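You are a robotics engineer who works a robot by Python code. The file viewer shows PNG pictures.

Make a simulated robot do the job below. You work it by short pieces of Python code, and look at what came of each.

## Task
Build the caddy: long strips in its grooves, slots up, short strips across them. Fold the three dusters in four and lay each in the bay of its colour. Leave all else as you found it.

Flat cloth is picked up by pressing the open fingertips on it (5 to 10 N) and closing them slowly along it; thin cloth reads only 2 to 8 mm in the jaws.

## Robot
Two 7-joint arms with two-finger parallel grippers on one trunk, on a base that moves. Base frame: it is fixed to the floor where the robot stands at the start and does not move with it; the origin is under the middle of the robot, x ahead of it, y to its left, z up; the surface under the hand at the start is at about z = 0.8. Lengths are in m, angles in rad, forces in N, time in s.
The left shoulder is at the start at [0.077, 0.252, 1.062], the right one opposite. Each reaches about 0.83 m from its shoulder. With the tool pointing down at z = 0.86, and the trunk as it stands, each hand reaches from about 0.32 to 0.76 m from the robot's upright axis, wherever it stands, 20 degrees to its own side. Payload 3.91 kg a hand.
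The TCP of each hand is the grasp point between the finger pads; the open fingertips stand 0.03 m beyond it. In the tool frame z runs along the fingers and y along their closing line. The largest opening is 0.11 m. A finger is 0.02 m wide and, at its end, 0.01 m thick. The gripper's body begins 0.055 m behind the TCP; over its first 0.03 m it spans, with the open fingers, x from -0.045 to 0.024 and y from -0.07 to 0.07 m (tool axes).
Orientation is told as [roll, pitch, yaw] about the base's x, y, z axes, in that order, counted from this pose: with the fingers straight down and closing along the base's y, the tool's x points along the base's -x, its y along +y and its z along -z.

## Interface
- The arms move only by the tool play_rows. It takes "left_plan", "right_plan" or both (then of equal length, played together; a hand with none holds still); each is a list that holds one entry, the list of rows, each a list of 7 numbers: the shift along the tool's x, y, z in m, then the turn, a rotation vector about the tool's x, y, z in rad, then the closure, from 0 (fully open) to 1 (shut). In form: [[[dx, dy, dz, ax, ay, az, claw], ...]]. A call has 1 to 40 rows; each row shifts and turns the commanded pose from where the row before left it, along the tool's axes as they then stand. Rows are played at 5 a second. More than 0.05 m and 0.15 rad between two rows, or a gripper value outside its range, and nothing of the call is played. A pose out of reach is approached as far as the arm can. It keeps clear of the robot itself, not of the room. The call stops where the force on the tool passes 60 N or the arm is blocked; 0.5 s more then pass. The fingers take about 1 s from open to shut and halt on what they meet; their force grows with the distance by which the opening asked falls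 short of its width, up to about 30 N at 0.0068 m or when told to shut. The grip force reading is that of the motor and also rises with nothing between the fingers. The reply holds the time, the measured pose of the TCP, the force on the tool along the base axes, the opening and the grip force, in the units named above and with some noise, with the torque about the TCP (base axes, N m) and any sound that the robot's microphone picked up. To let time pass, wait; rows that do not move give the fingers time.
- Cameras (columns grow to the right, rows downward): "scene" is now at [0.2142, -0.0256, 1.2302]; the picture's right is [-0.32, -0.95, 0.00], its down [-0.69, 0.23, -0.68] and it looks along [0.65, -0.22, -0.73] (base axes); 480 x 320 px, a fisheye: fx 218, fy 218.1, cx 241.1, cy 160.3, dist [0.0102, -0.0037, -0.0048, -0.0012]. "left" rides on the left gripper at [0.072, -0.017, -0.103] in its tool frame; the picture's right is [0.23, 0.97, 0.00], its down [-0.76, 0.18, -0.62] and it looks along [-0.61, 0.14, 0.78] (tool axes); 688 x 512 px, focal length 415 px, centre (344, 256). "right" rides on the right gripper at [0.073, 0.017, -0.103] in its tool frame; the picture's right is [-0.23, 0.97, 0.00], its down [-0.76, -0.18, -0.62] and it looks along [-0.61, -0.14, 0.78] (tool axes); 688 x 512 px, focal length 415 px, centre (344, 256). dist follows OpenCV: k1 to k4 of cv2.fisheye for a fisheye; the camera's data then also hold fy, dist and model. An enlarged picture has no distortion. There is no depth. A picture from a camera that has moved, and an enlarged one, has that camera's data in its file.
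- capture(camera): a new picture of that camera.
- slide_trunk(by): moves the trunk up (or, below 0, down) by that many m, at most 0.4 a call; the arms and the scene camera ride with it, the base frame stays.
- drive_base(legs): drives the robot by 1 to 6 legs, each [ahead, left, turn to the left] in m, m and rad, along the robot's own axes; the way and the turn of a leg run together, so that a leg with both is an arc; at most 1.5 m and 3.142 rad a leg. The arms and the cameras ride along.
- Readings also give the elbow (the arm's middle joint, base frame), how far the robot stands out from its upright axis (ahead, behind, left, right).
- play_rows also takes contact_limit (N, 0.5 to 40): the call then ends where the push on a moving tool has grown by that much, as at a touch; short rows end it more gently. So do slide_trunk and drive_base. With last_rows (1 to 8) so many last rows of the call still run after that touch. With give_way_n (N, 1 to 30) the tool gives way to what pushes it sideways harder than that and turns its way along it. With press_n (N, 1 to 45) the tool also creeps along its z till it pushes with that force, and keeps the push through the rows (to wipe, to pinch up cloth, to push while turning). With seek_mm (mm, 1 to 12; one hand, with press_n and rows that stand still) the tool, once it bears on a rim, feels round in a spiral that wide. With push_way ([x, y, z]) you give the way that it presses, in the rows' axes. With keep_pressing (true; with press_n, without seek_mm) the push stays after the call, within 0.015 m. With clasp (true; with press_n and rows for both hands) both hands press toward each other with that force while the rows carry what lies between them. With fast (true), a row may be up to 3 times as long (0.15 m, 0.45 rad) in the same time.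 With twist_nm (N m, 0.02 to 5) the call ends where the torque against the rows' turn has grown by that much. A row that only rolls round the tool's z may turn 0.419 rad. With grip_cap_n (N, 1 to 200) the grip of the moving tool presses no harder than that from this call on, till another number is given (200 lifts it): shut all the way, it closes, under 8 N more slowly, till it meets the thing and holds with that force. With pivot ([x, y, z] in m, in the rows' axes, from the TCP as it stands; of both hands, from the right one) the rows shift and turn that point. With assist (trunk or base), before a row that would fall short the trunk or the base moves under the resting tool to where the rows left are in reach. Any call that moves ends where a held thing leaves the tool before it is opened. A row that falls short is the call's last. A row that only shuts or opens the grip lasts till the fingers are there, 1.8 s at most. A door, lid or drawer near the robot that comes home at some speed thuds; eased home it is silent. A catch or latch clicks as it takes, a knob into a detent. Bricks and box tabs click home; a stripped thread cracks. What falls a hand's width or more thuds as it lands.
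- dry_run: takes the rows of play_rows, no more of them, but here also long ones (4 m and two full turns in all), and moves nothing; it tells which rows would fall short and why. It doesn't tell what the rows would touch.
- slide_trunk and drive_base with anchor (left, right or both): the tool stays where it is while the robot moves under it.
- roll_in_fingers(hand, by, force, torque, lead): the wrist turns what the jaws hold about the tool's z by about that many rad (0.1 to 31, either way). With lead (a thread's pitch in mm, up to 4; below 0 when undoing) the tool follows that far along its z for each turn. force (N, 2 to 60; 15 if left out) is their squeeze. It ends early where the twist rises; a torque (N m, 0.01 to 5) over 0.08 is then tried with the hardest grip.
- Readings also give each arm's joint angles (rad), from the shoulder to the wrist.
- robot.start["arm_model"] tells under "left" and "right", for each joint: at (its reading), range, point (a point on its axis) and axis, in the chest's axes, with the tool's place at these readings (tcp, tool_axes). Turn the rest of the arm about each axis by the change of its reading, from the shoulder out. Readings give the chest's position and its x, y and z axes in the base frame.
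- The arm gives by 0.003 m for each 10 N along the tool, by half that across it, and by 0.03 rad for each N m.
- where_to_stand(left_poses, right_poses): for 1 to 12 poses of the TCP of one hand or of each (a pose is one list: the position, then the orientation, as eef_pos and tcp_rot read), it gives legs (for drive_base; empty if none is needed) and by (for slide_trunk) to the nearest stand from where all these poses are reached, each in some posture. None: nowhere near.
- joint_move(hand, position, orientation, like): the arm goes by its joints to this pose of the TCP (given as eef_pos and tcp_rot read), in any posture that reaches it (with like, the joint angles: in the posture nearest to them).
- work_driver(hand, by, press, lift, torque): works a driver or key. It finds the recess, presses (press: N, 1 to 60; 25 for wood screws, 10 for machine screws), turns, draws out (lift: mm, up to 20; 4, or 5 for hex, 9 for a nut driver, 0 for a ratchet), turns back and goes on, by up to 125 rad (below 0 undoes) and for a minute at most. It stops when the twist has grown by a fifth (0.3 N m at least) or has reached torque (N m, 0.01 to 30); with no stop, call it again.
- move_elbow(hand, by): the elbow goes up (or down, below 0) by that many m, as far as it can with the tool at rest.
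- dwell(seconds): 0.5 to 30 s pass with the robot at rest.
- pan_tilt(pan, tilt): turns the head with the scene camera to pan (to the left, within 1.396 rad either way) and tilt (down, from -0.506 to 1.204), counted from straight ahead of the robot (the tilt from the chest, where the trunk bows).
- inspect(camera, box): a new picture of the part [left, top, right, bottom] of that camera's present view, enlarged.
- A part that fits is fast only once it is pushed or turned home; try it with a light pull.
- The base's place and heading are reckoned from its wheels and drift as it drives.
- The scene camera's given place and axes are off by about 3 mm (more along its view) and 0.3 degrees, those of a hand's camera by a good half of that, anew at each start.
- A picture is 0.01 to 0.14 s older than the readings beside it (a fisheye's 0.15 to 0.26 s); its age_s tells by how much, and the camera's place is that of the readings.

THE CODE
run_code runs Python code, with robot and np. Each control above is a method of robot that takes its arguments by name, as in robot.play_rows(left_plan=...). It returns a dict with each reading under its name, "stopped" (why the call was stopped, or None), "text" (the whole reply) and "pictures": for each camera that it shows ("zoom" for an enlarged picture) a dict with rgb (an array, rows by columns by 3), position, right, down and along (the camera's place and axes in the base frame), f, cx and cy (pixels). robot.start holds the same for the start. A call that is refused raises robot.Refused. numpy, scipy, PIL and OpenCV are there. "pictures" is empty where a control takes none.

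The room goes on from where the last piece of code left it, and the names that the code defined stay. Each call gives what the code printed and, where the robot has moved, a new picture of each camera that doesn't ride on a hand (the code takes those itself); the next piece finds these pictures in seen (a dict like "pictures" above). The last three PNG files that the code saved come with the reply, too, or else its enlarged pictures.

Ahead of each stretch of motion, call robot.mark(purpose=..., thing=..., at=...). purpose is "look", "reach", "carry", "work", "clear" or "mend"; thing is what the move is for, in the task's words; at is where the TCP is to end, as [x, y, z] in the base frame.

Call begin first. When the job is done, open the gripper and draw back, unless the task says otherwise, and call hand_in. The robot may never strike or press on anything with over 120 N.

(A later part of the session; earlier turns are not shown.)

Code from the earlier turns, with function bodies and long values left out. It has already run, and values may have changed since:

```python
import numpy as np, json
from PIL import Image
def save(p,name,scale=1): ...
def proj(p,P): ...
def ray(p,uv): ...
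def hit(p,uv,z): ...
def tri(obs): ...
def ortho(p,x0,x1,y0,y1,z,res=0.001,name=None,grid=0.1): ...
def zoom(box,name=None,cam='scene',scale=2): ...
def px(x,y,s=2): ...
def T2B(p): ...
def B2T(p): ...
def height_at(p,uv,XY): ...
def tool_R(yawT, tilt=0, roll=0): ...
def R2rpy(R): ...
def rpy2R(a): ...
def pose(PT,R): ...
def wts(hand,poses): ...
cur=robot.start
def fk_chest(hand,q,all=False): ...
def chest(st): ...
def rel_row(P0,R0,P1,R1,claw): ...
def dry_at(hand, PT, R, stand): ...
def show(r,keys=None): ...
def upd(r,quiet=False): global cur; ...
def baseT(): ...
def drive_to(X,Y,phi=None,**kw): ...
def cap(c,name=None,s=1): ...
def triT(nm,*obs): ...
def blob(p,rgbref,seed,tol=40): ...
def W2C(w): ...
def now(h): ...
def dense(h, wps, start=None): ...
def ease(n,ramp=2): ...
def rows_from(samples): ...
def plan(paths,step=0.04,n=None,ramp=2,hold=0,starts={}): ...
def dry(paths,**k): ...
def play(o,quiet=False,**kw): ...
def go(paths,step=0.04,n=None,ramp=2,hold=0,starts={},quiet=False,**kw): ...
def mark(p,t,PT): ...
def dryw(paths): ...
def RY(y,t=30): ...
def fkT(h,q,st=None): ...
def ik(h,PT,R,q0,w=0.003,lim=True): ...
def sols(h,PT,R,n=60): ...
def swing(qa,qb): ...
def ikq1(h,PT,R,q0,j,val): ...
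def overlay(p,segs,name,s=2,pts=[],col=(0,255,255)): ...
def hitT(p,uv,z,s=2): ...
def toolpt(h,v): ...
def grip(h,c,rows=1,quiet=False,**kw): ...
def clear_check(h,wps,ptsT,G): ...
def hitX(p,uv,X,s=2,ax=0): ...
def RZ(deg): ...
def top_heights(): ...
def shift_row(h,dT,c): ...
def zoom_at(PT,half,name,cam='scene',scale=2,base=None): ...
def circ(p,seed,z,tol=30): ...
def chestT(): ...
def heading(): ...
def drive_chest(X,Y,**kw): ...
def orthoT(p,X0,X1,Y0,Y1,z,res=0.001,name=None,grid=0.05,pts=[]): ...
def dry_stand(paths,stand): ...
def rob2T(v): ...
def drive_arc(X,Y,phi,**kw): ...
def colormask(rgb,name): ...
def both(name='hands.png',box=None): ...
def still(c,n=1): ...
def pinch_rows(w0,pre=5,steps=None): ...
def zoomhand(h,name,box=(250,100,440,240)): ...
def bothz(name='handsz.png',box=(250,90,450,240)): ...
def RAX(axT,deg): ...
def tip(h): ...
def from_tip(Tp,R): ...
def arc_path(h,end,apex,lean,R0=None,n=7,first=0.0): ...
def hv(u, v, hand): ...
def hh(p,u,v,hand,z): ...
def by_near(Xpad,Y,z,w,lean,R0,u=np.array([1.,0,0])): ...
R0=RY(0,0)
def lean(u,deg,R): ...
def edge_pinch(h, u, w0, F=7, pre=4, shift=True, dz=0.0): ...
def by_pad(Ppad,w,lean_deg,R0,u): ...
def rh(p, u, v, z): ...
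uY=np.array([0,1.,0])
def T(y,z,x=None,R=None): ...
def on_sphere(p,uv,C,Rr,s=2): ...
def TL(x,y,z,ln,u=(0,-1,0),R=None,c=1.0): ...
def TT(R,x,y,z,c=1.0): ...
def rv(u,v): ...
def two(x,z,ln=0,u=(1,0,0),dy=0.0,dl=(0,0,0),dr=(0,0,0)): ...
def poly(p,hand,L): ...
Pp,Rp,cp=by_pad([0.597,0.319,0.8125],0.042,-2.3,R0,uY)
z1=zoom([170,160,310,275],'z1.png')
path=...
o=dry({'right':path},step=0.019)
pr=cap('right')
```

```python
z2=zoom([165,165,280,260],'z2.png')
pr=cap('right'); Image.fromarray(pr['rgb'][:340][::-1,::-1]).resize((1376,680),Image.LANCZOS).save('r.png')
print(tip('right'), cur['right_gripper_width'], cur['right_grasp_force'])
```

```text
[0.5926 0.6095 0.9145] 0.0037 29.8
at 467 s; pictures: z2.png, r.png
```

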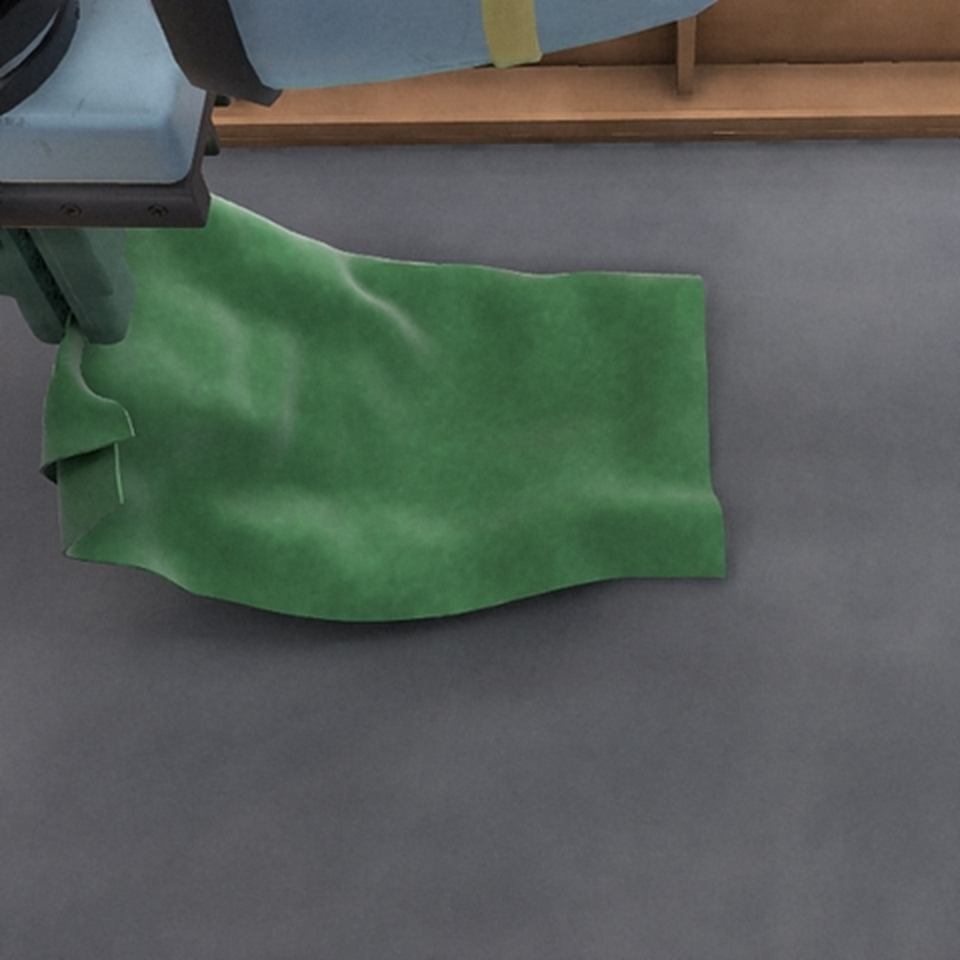

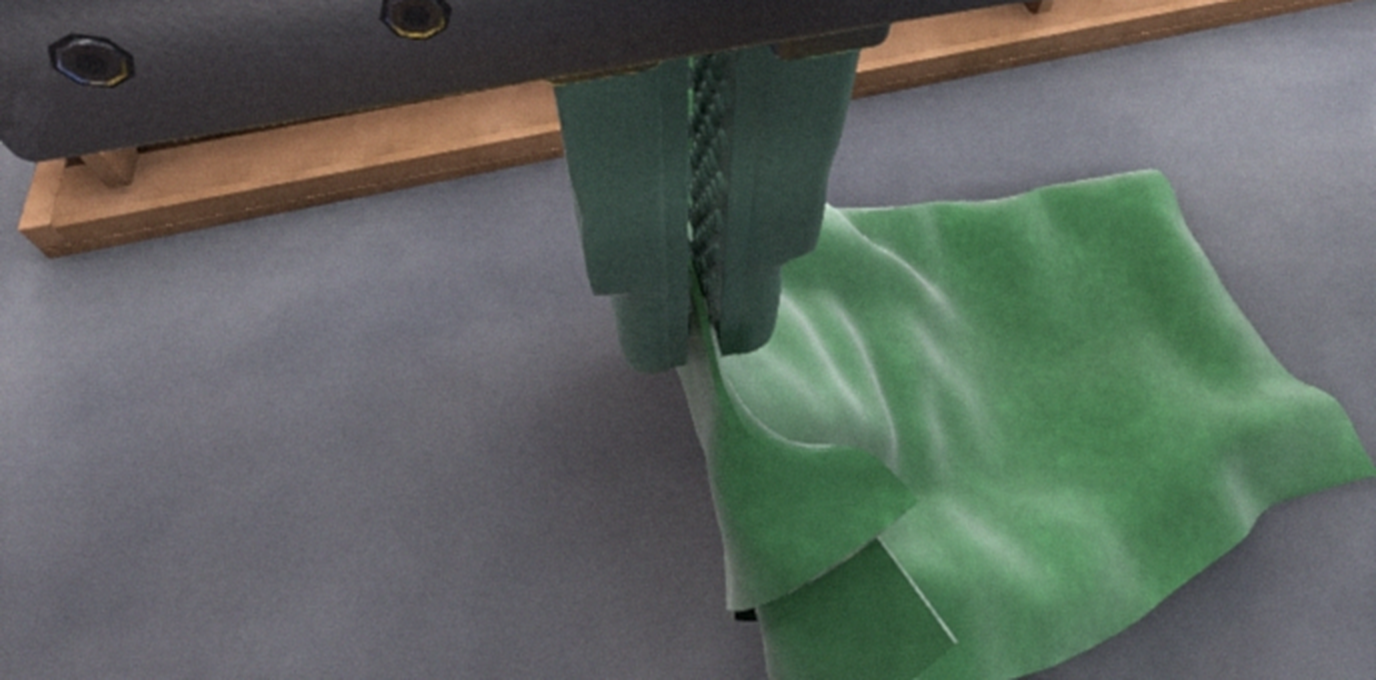

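```python
for uv in [(703,277),(710,430),(715,495),(725,576),(380,620),(350,255),(560,274)]:
    print(uv, hitT(z2,uv,0.811).round(4))
for uv in [(1160,172),(1376,476),(1290,380),(850,208)]:
    print('h',uv, rh(pr,*uv,0.811).round(4))
za=zoom([225,195,275,245],'za.png')
print(za['rgb'].shape)
Image.fromarray(pr['rgb'][::-1,::-1]).resize((1376,1024),Image.LANCZOS).save('r.png')
```

```text
(703, 277) [0.6659 0.4282 0.811 ]
(710, 430) [0.6056 0.4269 0.811 ]
(715, 495) [0.5823 0.4258 0.811 ]
(725, 576) [0.5548 0.4231 0.811 ]
(380, 620) [0.5401 0.5334 0.811 ]
(350, 255) [0.6746 0.5586 0.811 ]
(560, 274) [0.6669 0.4807 0.811 ]
h (1160, 172) [0.6597 0.4199 0.811 ]
h (1376, 476) [0.5494 0.4237 0.811 ]
h (1290, 380) [0.5797 0.4279 0.811 ]
h (850, 208) [0.6712 0.5339 0.811 ]
(480, 480, 3)
at 467 s; pictures: za.png, r.png
```

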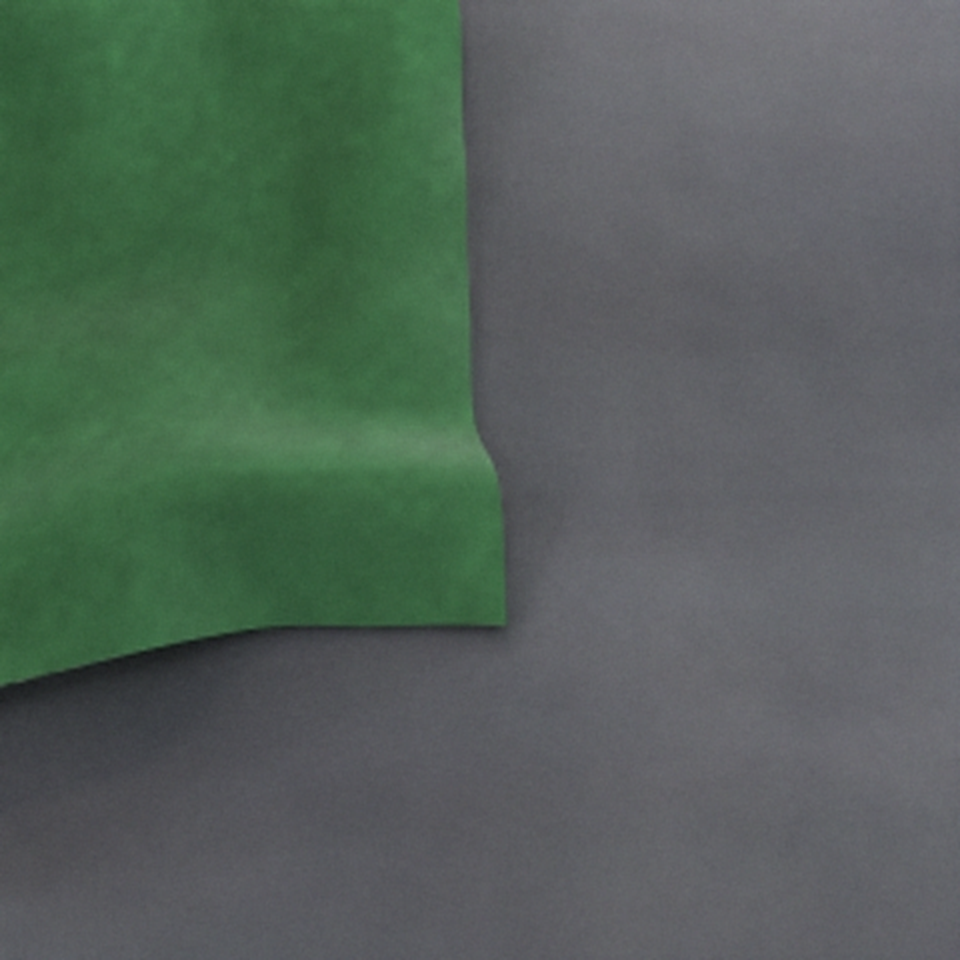

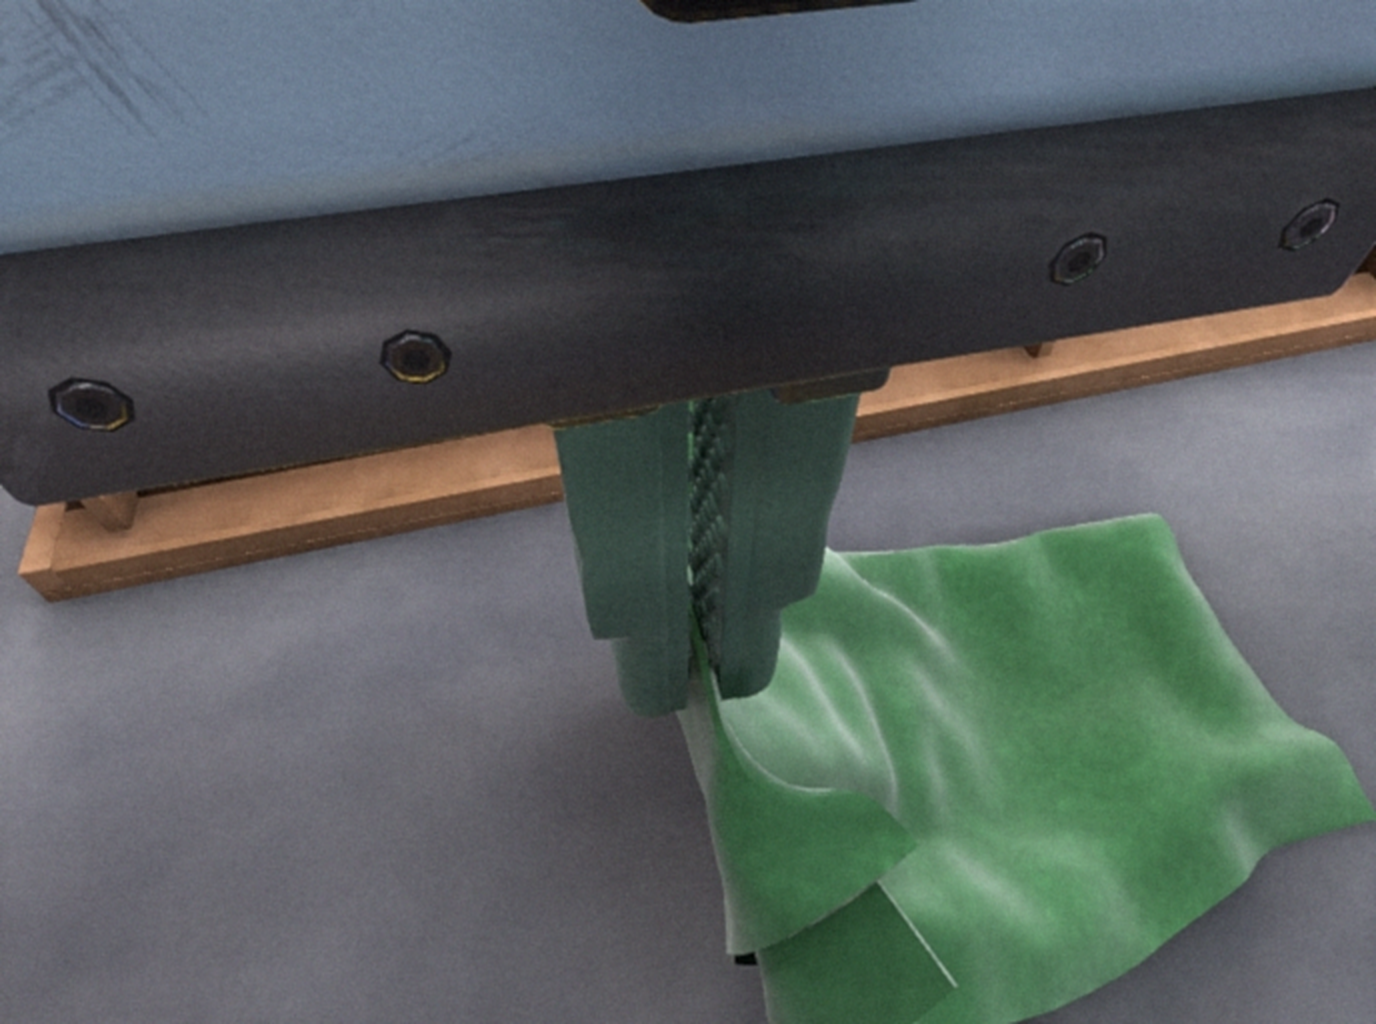

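```python
Yend=0.423; x=0.597
path=[TL(0.594,Yend+0.153,0.913,0),TL(x,Yend+0.12,0.907,2),TL(x,Yend+0.085,0.892,6),TL(x,Yend+0.052,0.864,10),TL(x,Yend+0.038,0.836,14),TL(x,Yend+0.035,0.824,15)]
mark('work','green duster',path[-1][0])
r=go({'right':path},step=0.016)
print(tip('right'), cur['right_gripper_width'], cur['right_grasp_force'])
z2=zoom([178,175,273,260],'z2.png')
pr=cap('right'); Image.fromarray(pr['rgb'][:340][::-1,::-1]).resize((1376,680),Image.LANCZOS).save('r.png')
```

```text
t 469.9 stopped None
left T [0.5493 0.7797 0.9613] rpy [0.005, 0.0, -2.384] F [0.4, 0.2, -0.1] Tq [-0.02, 0.07, 0.0] w 0.0332 g 0.1 q [1.84, 1.316, -1.454, 2.29, 1.52, -1.573, -0.604] elb [0.349 1.015 1.151]
right T [0.5961 0.4498 0.8533] rpy [0.258, -0.004, -0.812] F [-0.2, -0.6, 0.6] Tq [0.02, 0.03, 0.03] w 0.0036 g 30.5 q [1.677, 0.393, -1.609, 1.871, 1.265, -1.25, 1.491] elb [0.545 0.098 1.066]
base T [0.1825 0.4487] phi 0.36 chest [0.4783, 0.1465, 1.1728] trunk [-0.425, 0.089] out [0.46, 0.28, 0.64, 0.41]
   right joints allow a turn about the tool's z of : [1.571, -4.538]
[0.5962 0.4575 0.8243] 0.0036 30.5
at 470 s; pictures: scene, z2.png, r.png
```

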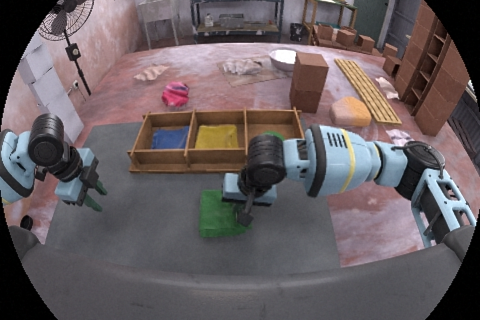

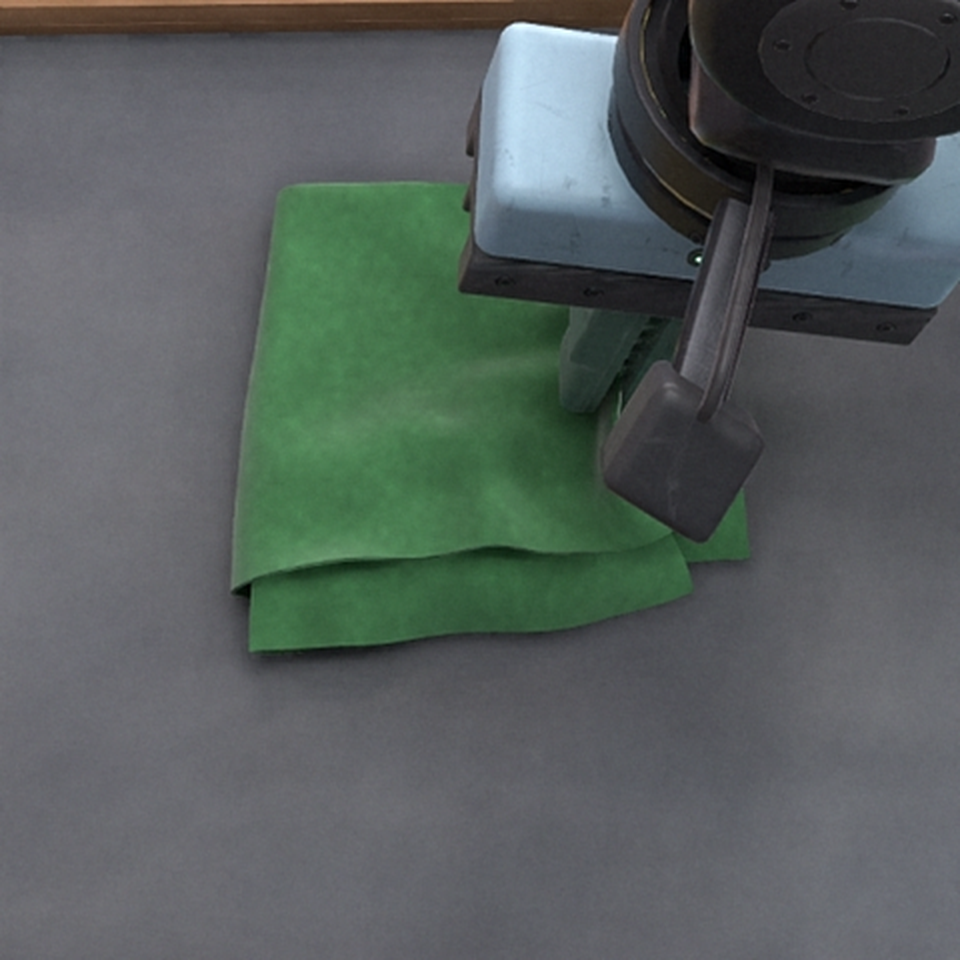

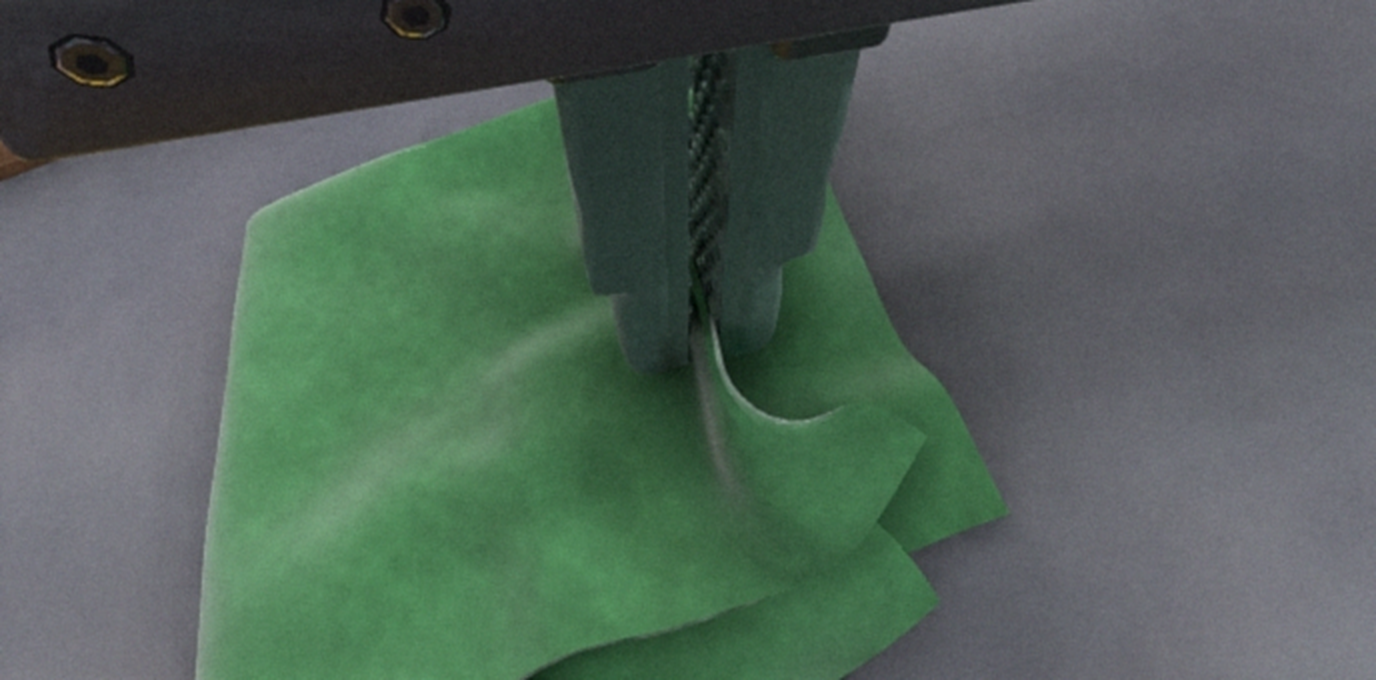

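```python
for n,uv,z in [('L1up',(925,433),0.822),('L2up',(937,603),0.815),('L2low',(1008,515),0.812),('spine far',(248,218),0.815),('spine mid',(205,560),0.815),('end',(833,190),0.812)]:
    print(n, rh(pr,*uv,z).round(4))
for n,uv in [('sp far',(280,187)),('sp mid',(248,400)),('sp near1',(232,590)),('sp near2',(250,652)),('L2up',(692,592)),('L2low',(750,558)),('far edge',(460,184)),('L1 hem',(500,547))]:
    print(n,hitT(z2,uv,0.815).round(4))
```

```text
L1up [0.5615 0.4276 0.822 ]
L2up [0.5398 0.4349 0.815 ]
L2low [0.5487 0.4196 0.812 ]
spine far [0.6627 0.5607 0.815 ]
spine mid [0.5818 0.5608 0.815 ]
end [0.6164 0.4248 0.812 ]
sp far [0.6647 0.558  0.815 ]
sp mid [0.597  0.5589 0.815 ]
sp near1 [0.5443 0.5564 0.815 ]
sp near2 [0.5284 0.5497 0.815 ]
L2up [0.5443 0.4367 0.815 ]
L2low [0.5534 0.4214 0.815 ]
far edge [0.666  0.5045 0.815 ]
L1 hem [0.556  0.4872 0.815 ]
at 470 s; pictures: none, as the robot has not moved
```

```python
mark('clear','green duster',[0.598,0.535,0.895])
rows=[shift_row('right',[0,-0.003,-0.004],1.0),shift_row('right',[0,-0.006,0],W2C(0.018)),shift_row('right',[0,-0.008,0.001],W2C(0.03)),shift_row('right',[0,-0.004,0.006],W2C(0.034)),shift_row('right',[0,-0.002,0.012],W2C(0.038)),shift_row('right',[0,0.0,0.016],W2C(0.04))]
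r=play({'right':rows},True)
print(tip('right'), cur['right_gripper_width'])
uS=np.array([0,-1.0,0]); spineMid=np.array([0.597,0.558,0.8125])
Pp=by_pad(spineMid-uS*0.003,0.045,-4.5,RY(0,0),uS)
print(Pp[0])
hov=(Pp[0]+np.array([0,-0.008,0.052]),Pp[1],Pp[2])
mark('reach','green duster',Pp[0])
mid=(np.array([0.597,0.475,0.905]),lean(uS,7,R0),Pp[2])
r=go({'right':[mid,hov]},step=0.025)
z2=zoom([178,175,273,260],'z2.png')
pr=cap('right'); Image.fromarray(pr['rgb'][:340][::-1,::-1]).resize((1376,680),Image.LANCZOS).save('r.png')
```

```text
[0.5965 0.4339 0.8554] 0.0409
[0.597  0.5409 0.8442]
t 473.6 stopped None
left T [0.5493 0.7797 0.9613] rpy [0.005, 0.002, -2.384] F [0.5, 0.0, -0.1] Tq [0.01, 0.06, 0.0] w 0.0332 g 0.0 q [1.841, 1.316, -1.452, 2.292, 1.522, -1.574, -0.602] elb [0.349 1.015 1.151]
right T [0.5962 0.5335 0.8964] rpy [-0.085, -0.002, -0.81] F [0.0, -0.4, -0.2] Tq [0.04, 0.01, 0.0] w 0.0449 g 0.1 q [1.845, -0.047, -1.649, 1.515, 1.429, -1.578, 1.574] elb [0.568 0.243 1.114]
base T [0.1825 0.4487] phi 0.36 chest [0.4784, 0.1463, 1.1722] trunk [-0.425, 0.089] out [0.47, 0.28, 0.64, 0.31]
   right joints allow a turn about the tool's z of : [1.396, -4.538]
at 474 s; pictures: scene, z2.png, r.png
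```

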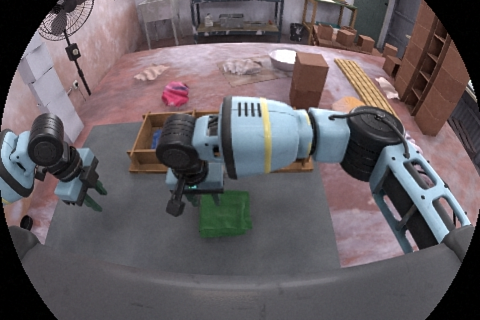

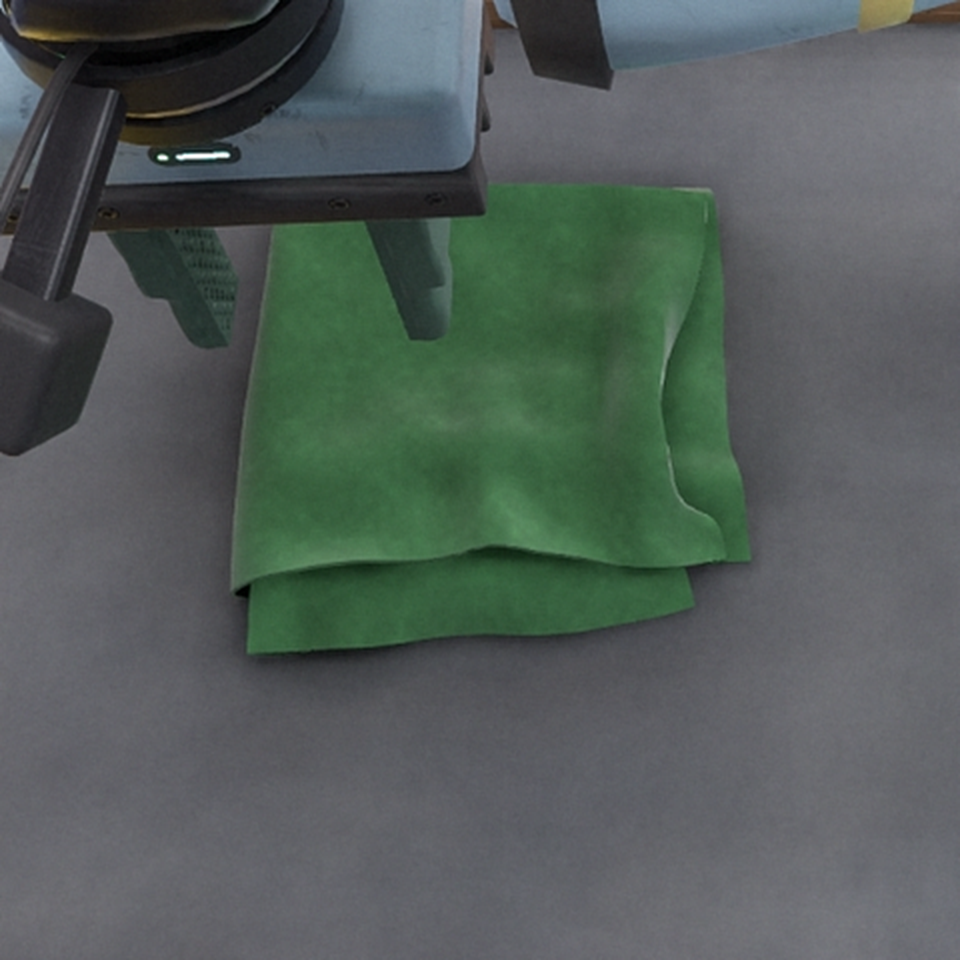

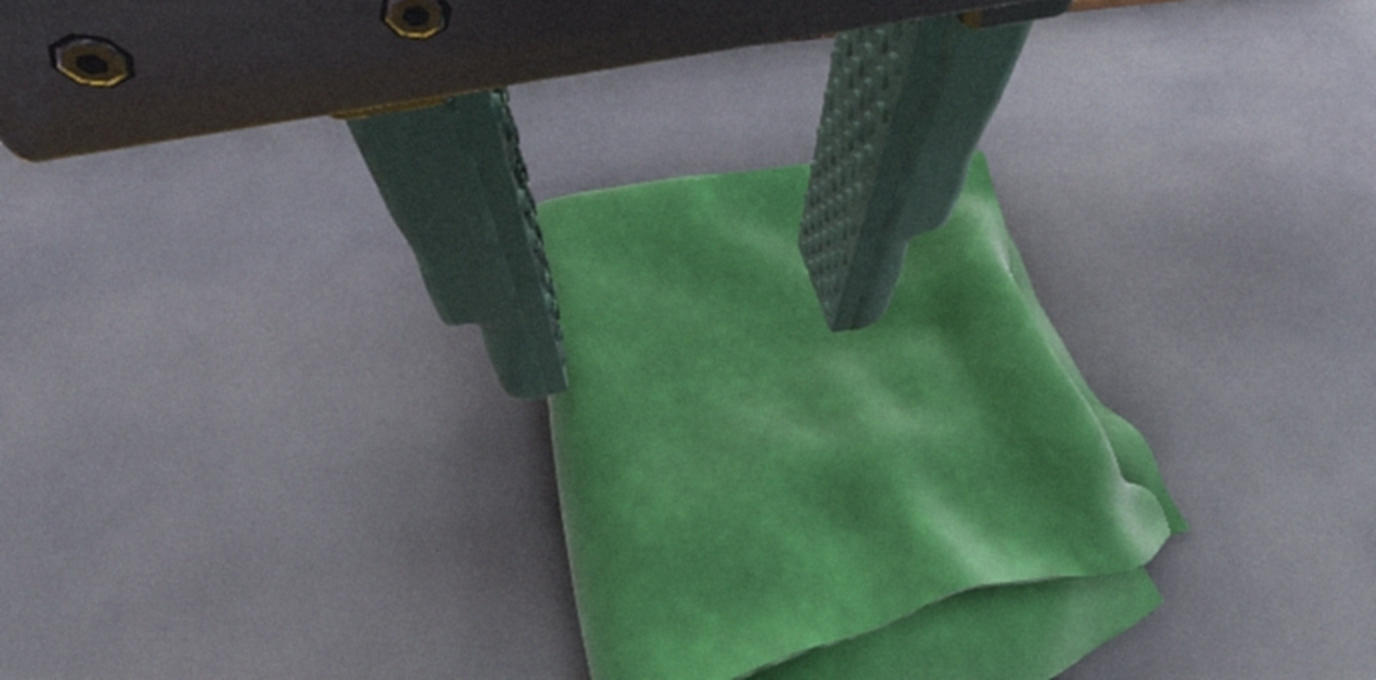

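```python
for uv in [(537,205),(550,400),(568,540),(590,670)]:
    print(uv, rh(pr,*uv,0.814).round(4))
S=np.array([rh(pr,*uv,0.814) for uv in [(550,400),(568,540)]])
ys=S[:,1].mean(); print(ys)
assert abs(ys-0.559)<0.005
spineMid=np.array([0.600,ys,0.8125])
Pp=by_pad(spineMid-uS*0.003,0.045,-4.5,RY(0,0),uS)
mark('reach','green duster',Pp[0])
r=go({'right':[(Pp[0]+np.array([0,0,0.018]),Pp[1],Pp[2]),Pp]},step=0.015,quiet=True)
print(tip('right'),cur['right_gripper_width'], cur.get('right_force'))
z2=zoom([178,175,273,260],'z2.png')
pr=cap('right'); Image.fromarray(pr['rgb'][:340][::-1,::-1]).resize((1376,680),Image.LANCZOS).save('r.png')
```

```text
(537, 205) [0.6617 0.5546 0.814 ]
(550, 400) [0.6052 0.558  0.814 ]
(568, 540) [0.574  0.5581 0.814 ]
(590, 670) [0.5498 0.5572 0.814 ]
0.5580584009637681
[0.6004 0.5383 0.8137] 0.0449 None
at 475 s; pictures: scene, z2.png, r.png
```

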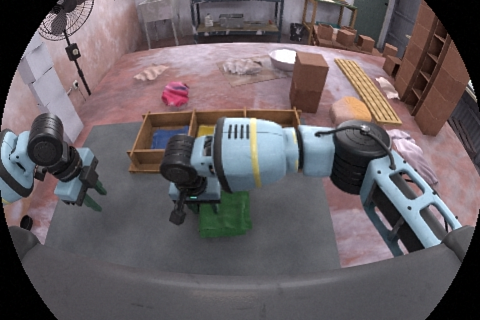

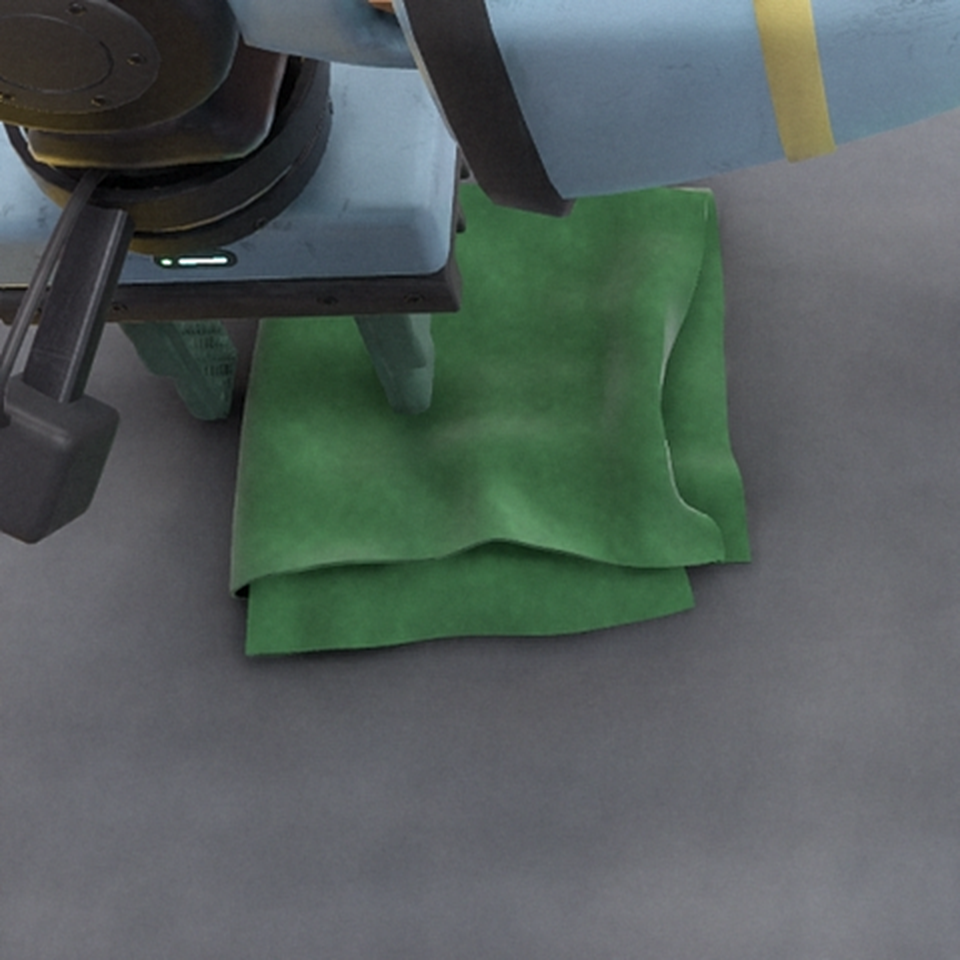

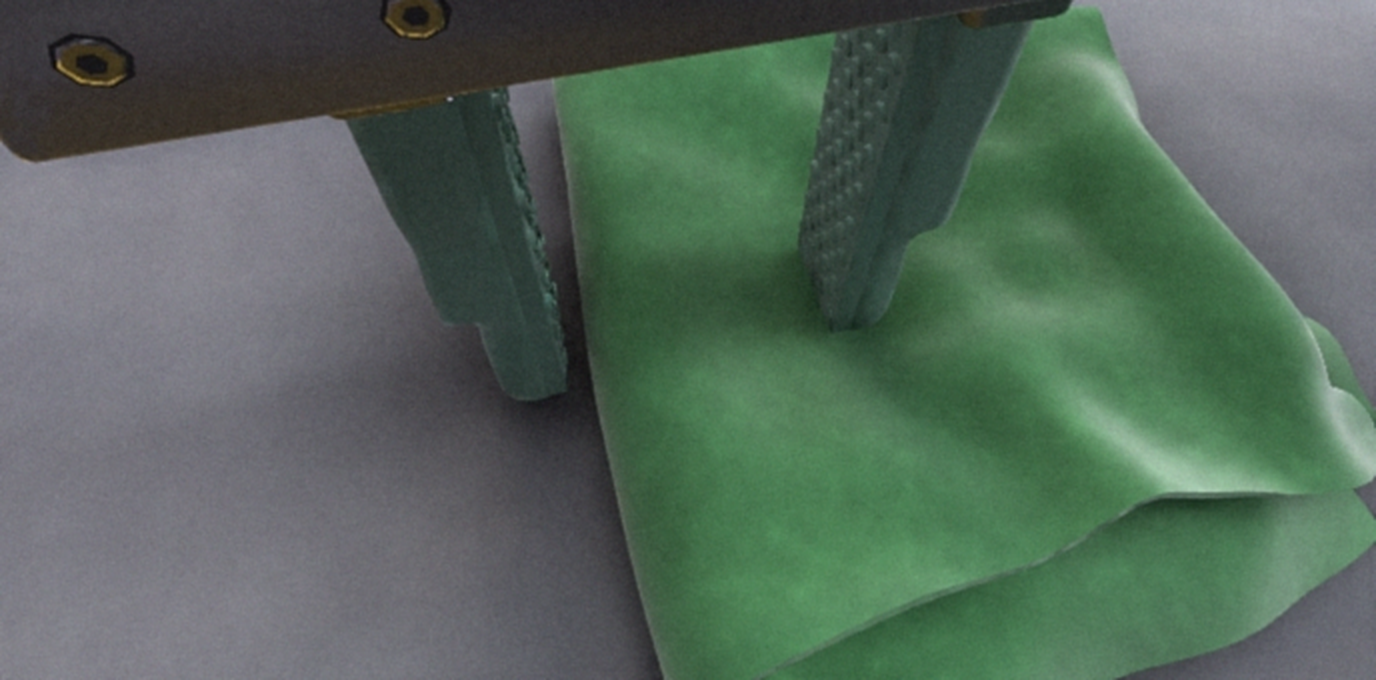

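```python
mark('work','green duster',[0.600,0.518,0.84])
r=play({'right':edge_pinch('right',uS,0.045,dz=-0.002)},press_n=7)
print(tip('right'),cur['right_gripper_width'], cur['right_grasp_force'])
z2=zoom([178,175,273,260],'z2.png')
pr=cap('right'); Image.fromarray(pr['rgb'][:340][::-1,::-1]).resize((1376,680),Image.LANCZOS).save('r.png')
```

```text
t 477.8 stopped None
left T [0.549  0.78   0.9613] rpy [0.005, 0.0, -2.384] F [0.6, 0.2, -0.1] Tq [-0.03, 0.08, 0.0] w 0.0332 g 0.0 q [1.843, 1.318, -1.452, 2.292, 1.522, -1.574, -0.602] elb [0.349 1.015 1.151]
right T [0.6004 0.5229 0.8396] rpy [-0.068, 0.0, -0.813] F [2.9, 2.9, 6.0] Tq [0.04, -0.04, 0.0] w 0.0069 g 26.9 q [1.763, -0.019, -1.721, 1.489, 1.351, -1.478, 1.546] elb [0.564 0.234 1.084]
base T [0.1826 0.4488] phi 0.36 chest [0.4785, 0.1467, 1.1718] trunk [-0.425, 0.089] out [0.47, 0.28, 0.64, 0.31]
   right joints allow a turn about the tool's z of : [1.745, -4.538]
[0.6004 0.5209 0.8097] 0.0069 26.9
at 478 s; pictures: scene, z2.png, r.png
```

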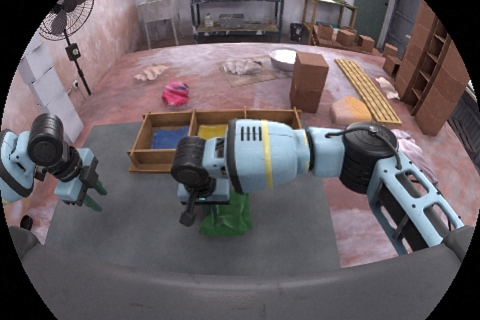

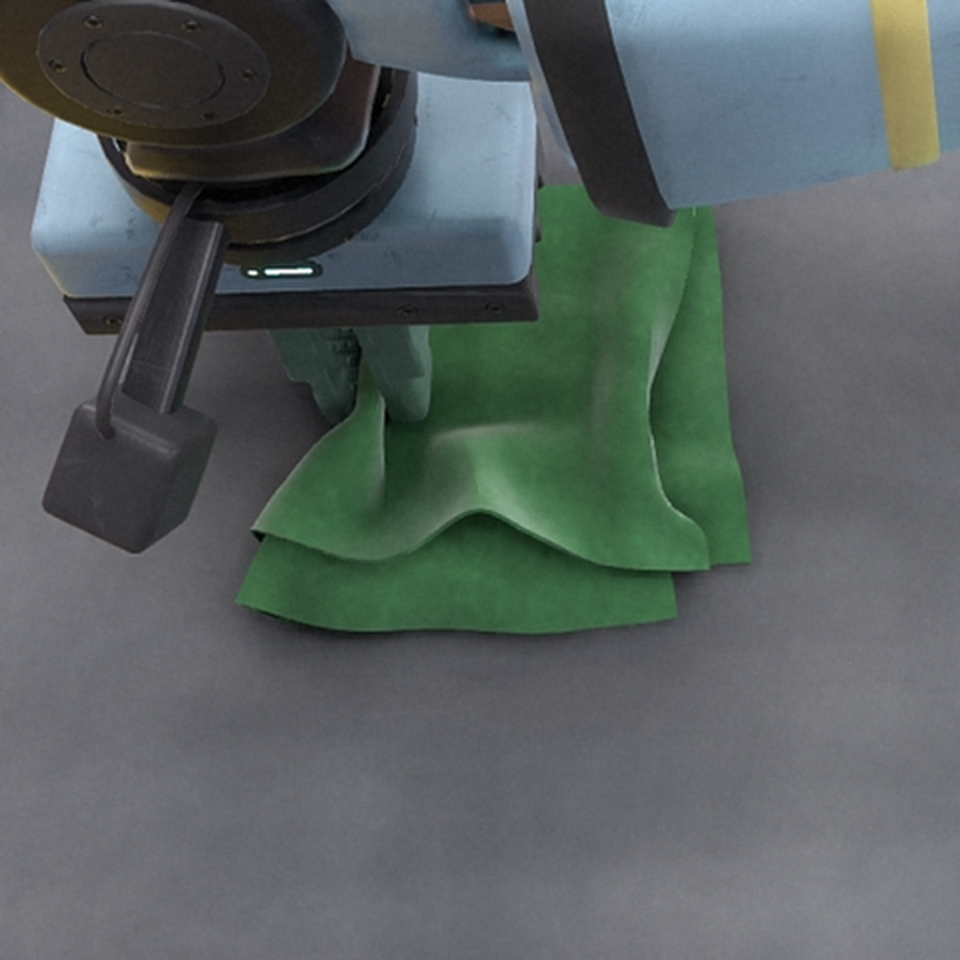

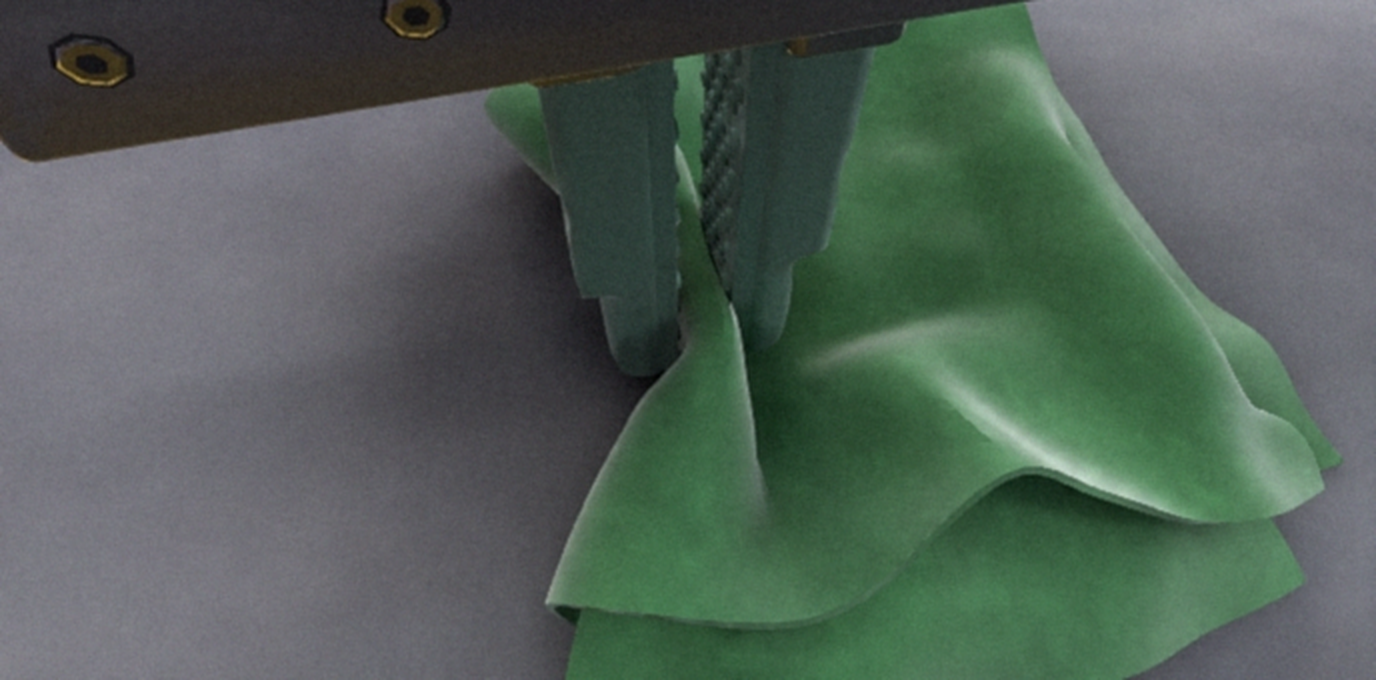

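```python
mark('carry','green duster',[0.600,0.515,0.885])
rows=[shift_row('right',[0,0,0.003],1.0),shift_row('right',[0,0,0.004],1.0),shift_row('right',[0,0,0.005],1.0),shift_row('right',[0,-0.001,0.008],1.0),shift_row('right',[0,-0.002,0.011],1.0),shift_row('right',[0,-0.003,0.012],1.0)]
r=play({'right':rows},True)
print(tip('right'),cur['right_gripper_width'], cur['right_grasp_force'])
z2=zoom([178,175,273,260],'z2.png')
pr=cap('right'); Image.fromarray(pr['rgb'][:340][::-1,::-1]).resize((1376,680),Image.LANCZOS).save('r.png')
pl=cap('left'); Image.fromarray(pl['rgb'][::-1,::-1]).resize((1376,1024),Image.LANCZOS).save('l.png')
```

```text
[0.6001 0.5121 0.8497] 0.0057 23.0
at 479 s; pictures: scene, z2.png, r.png, l.png
```

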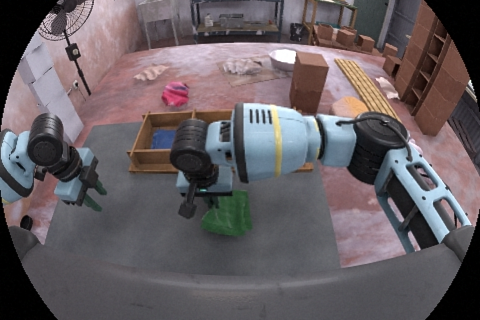

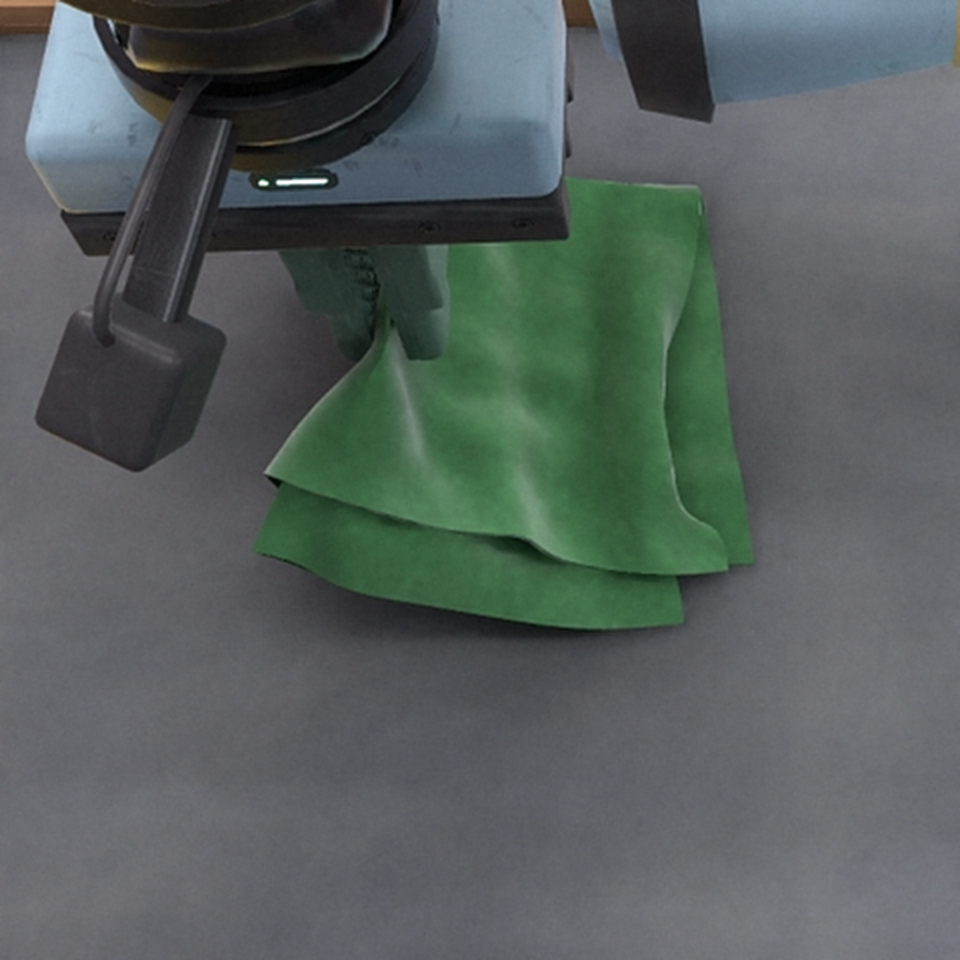

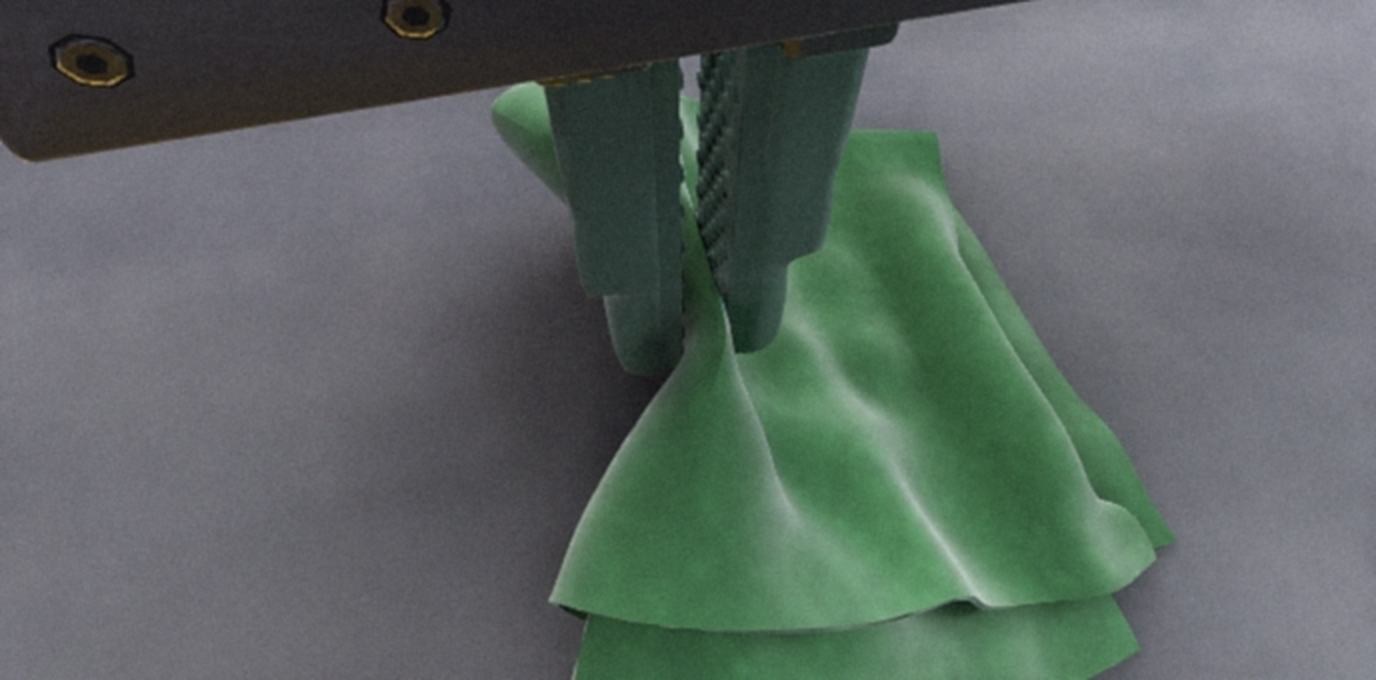

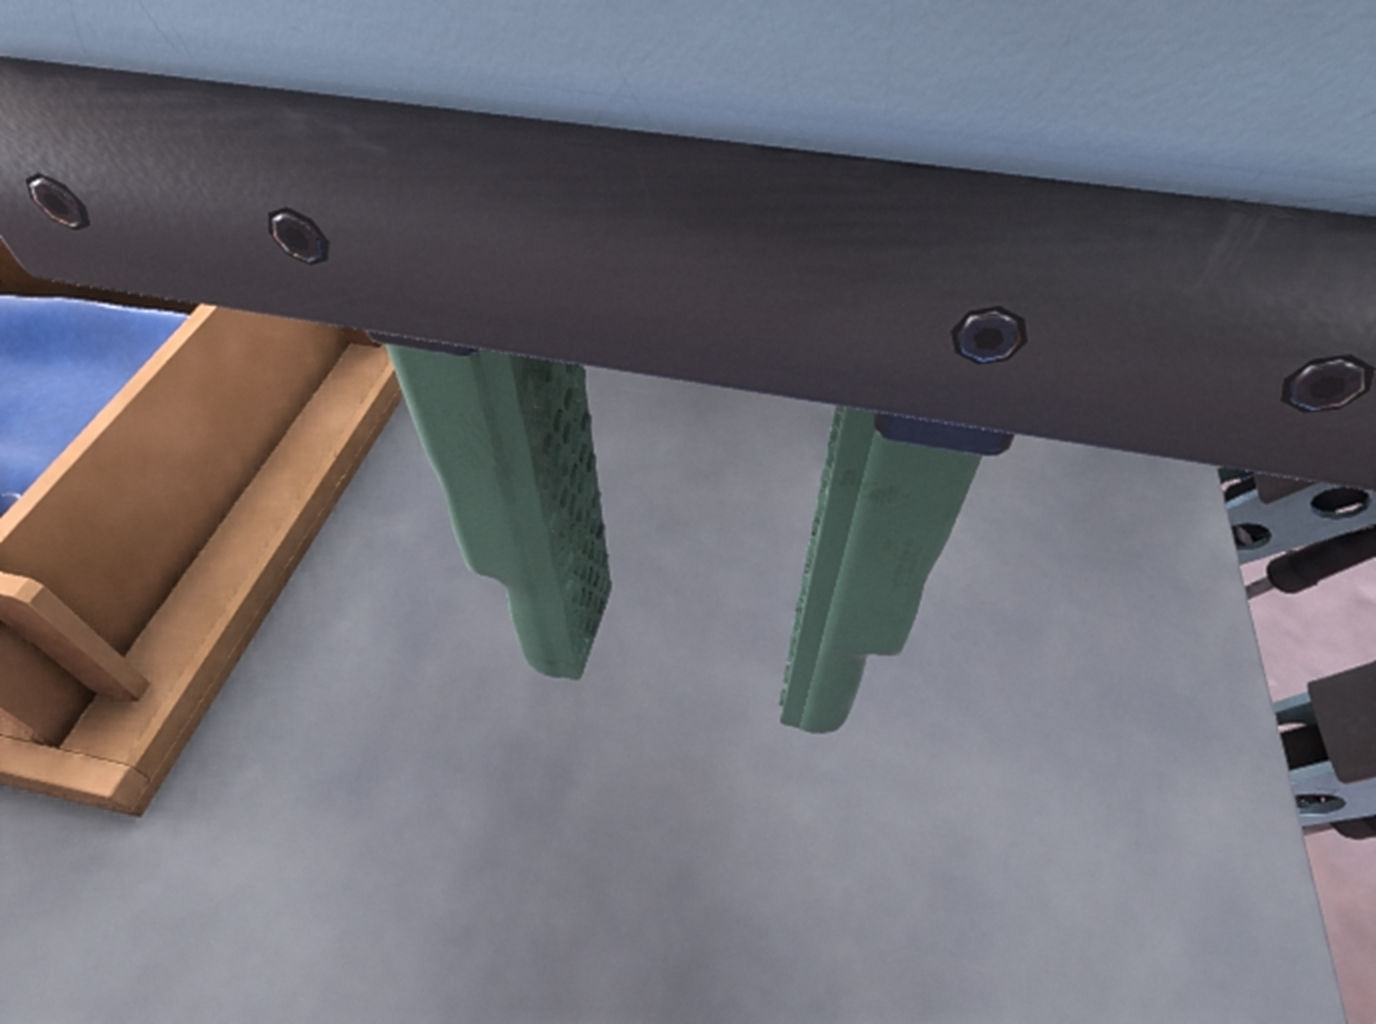

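```python
mark('carry','green duster',[0.605,0.475,1.005])
path=[TL(0.600,0.500,0.88,-3),TL(0.602,0.485,0.925,-1),TL(0.605,0.475,0.975,0)]
r=go({'right':path},step=0.018,quiet=True)
print(tip('right'),cur['right_gripper_width'], cur['right_grasp_force'])
z2=zoom([170,130,290,250],'z2.png')
pr=cap('right'); Image.fromarray(pr['rgb'][:340][::-1,::-1]).resize((1376,680),Image.LANCZOS).save('r.png')
```

```text
[0.6042 0.4752 0.975 ] 0.0057 22.9
at 483 s; pictures: scene, z2.png, r.png
```

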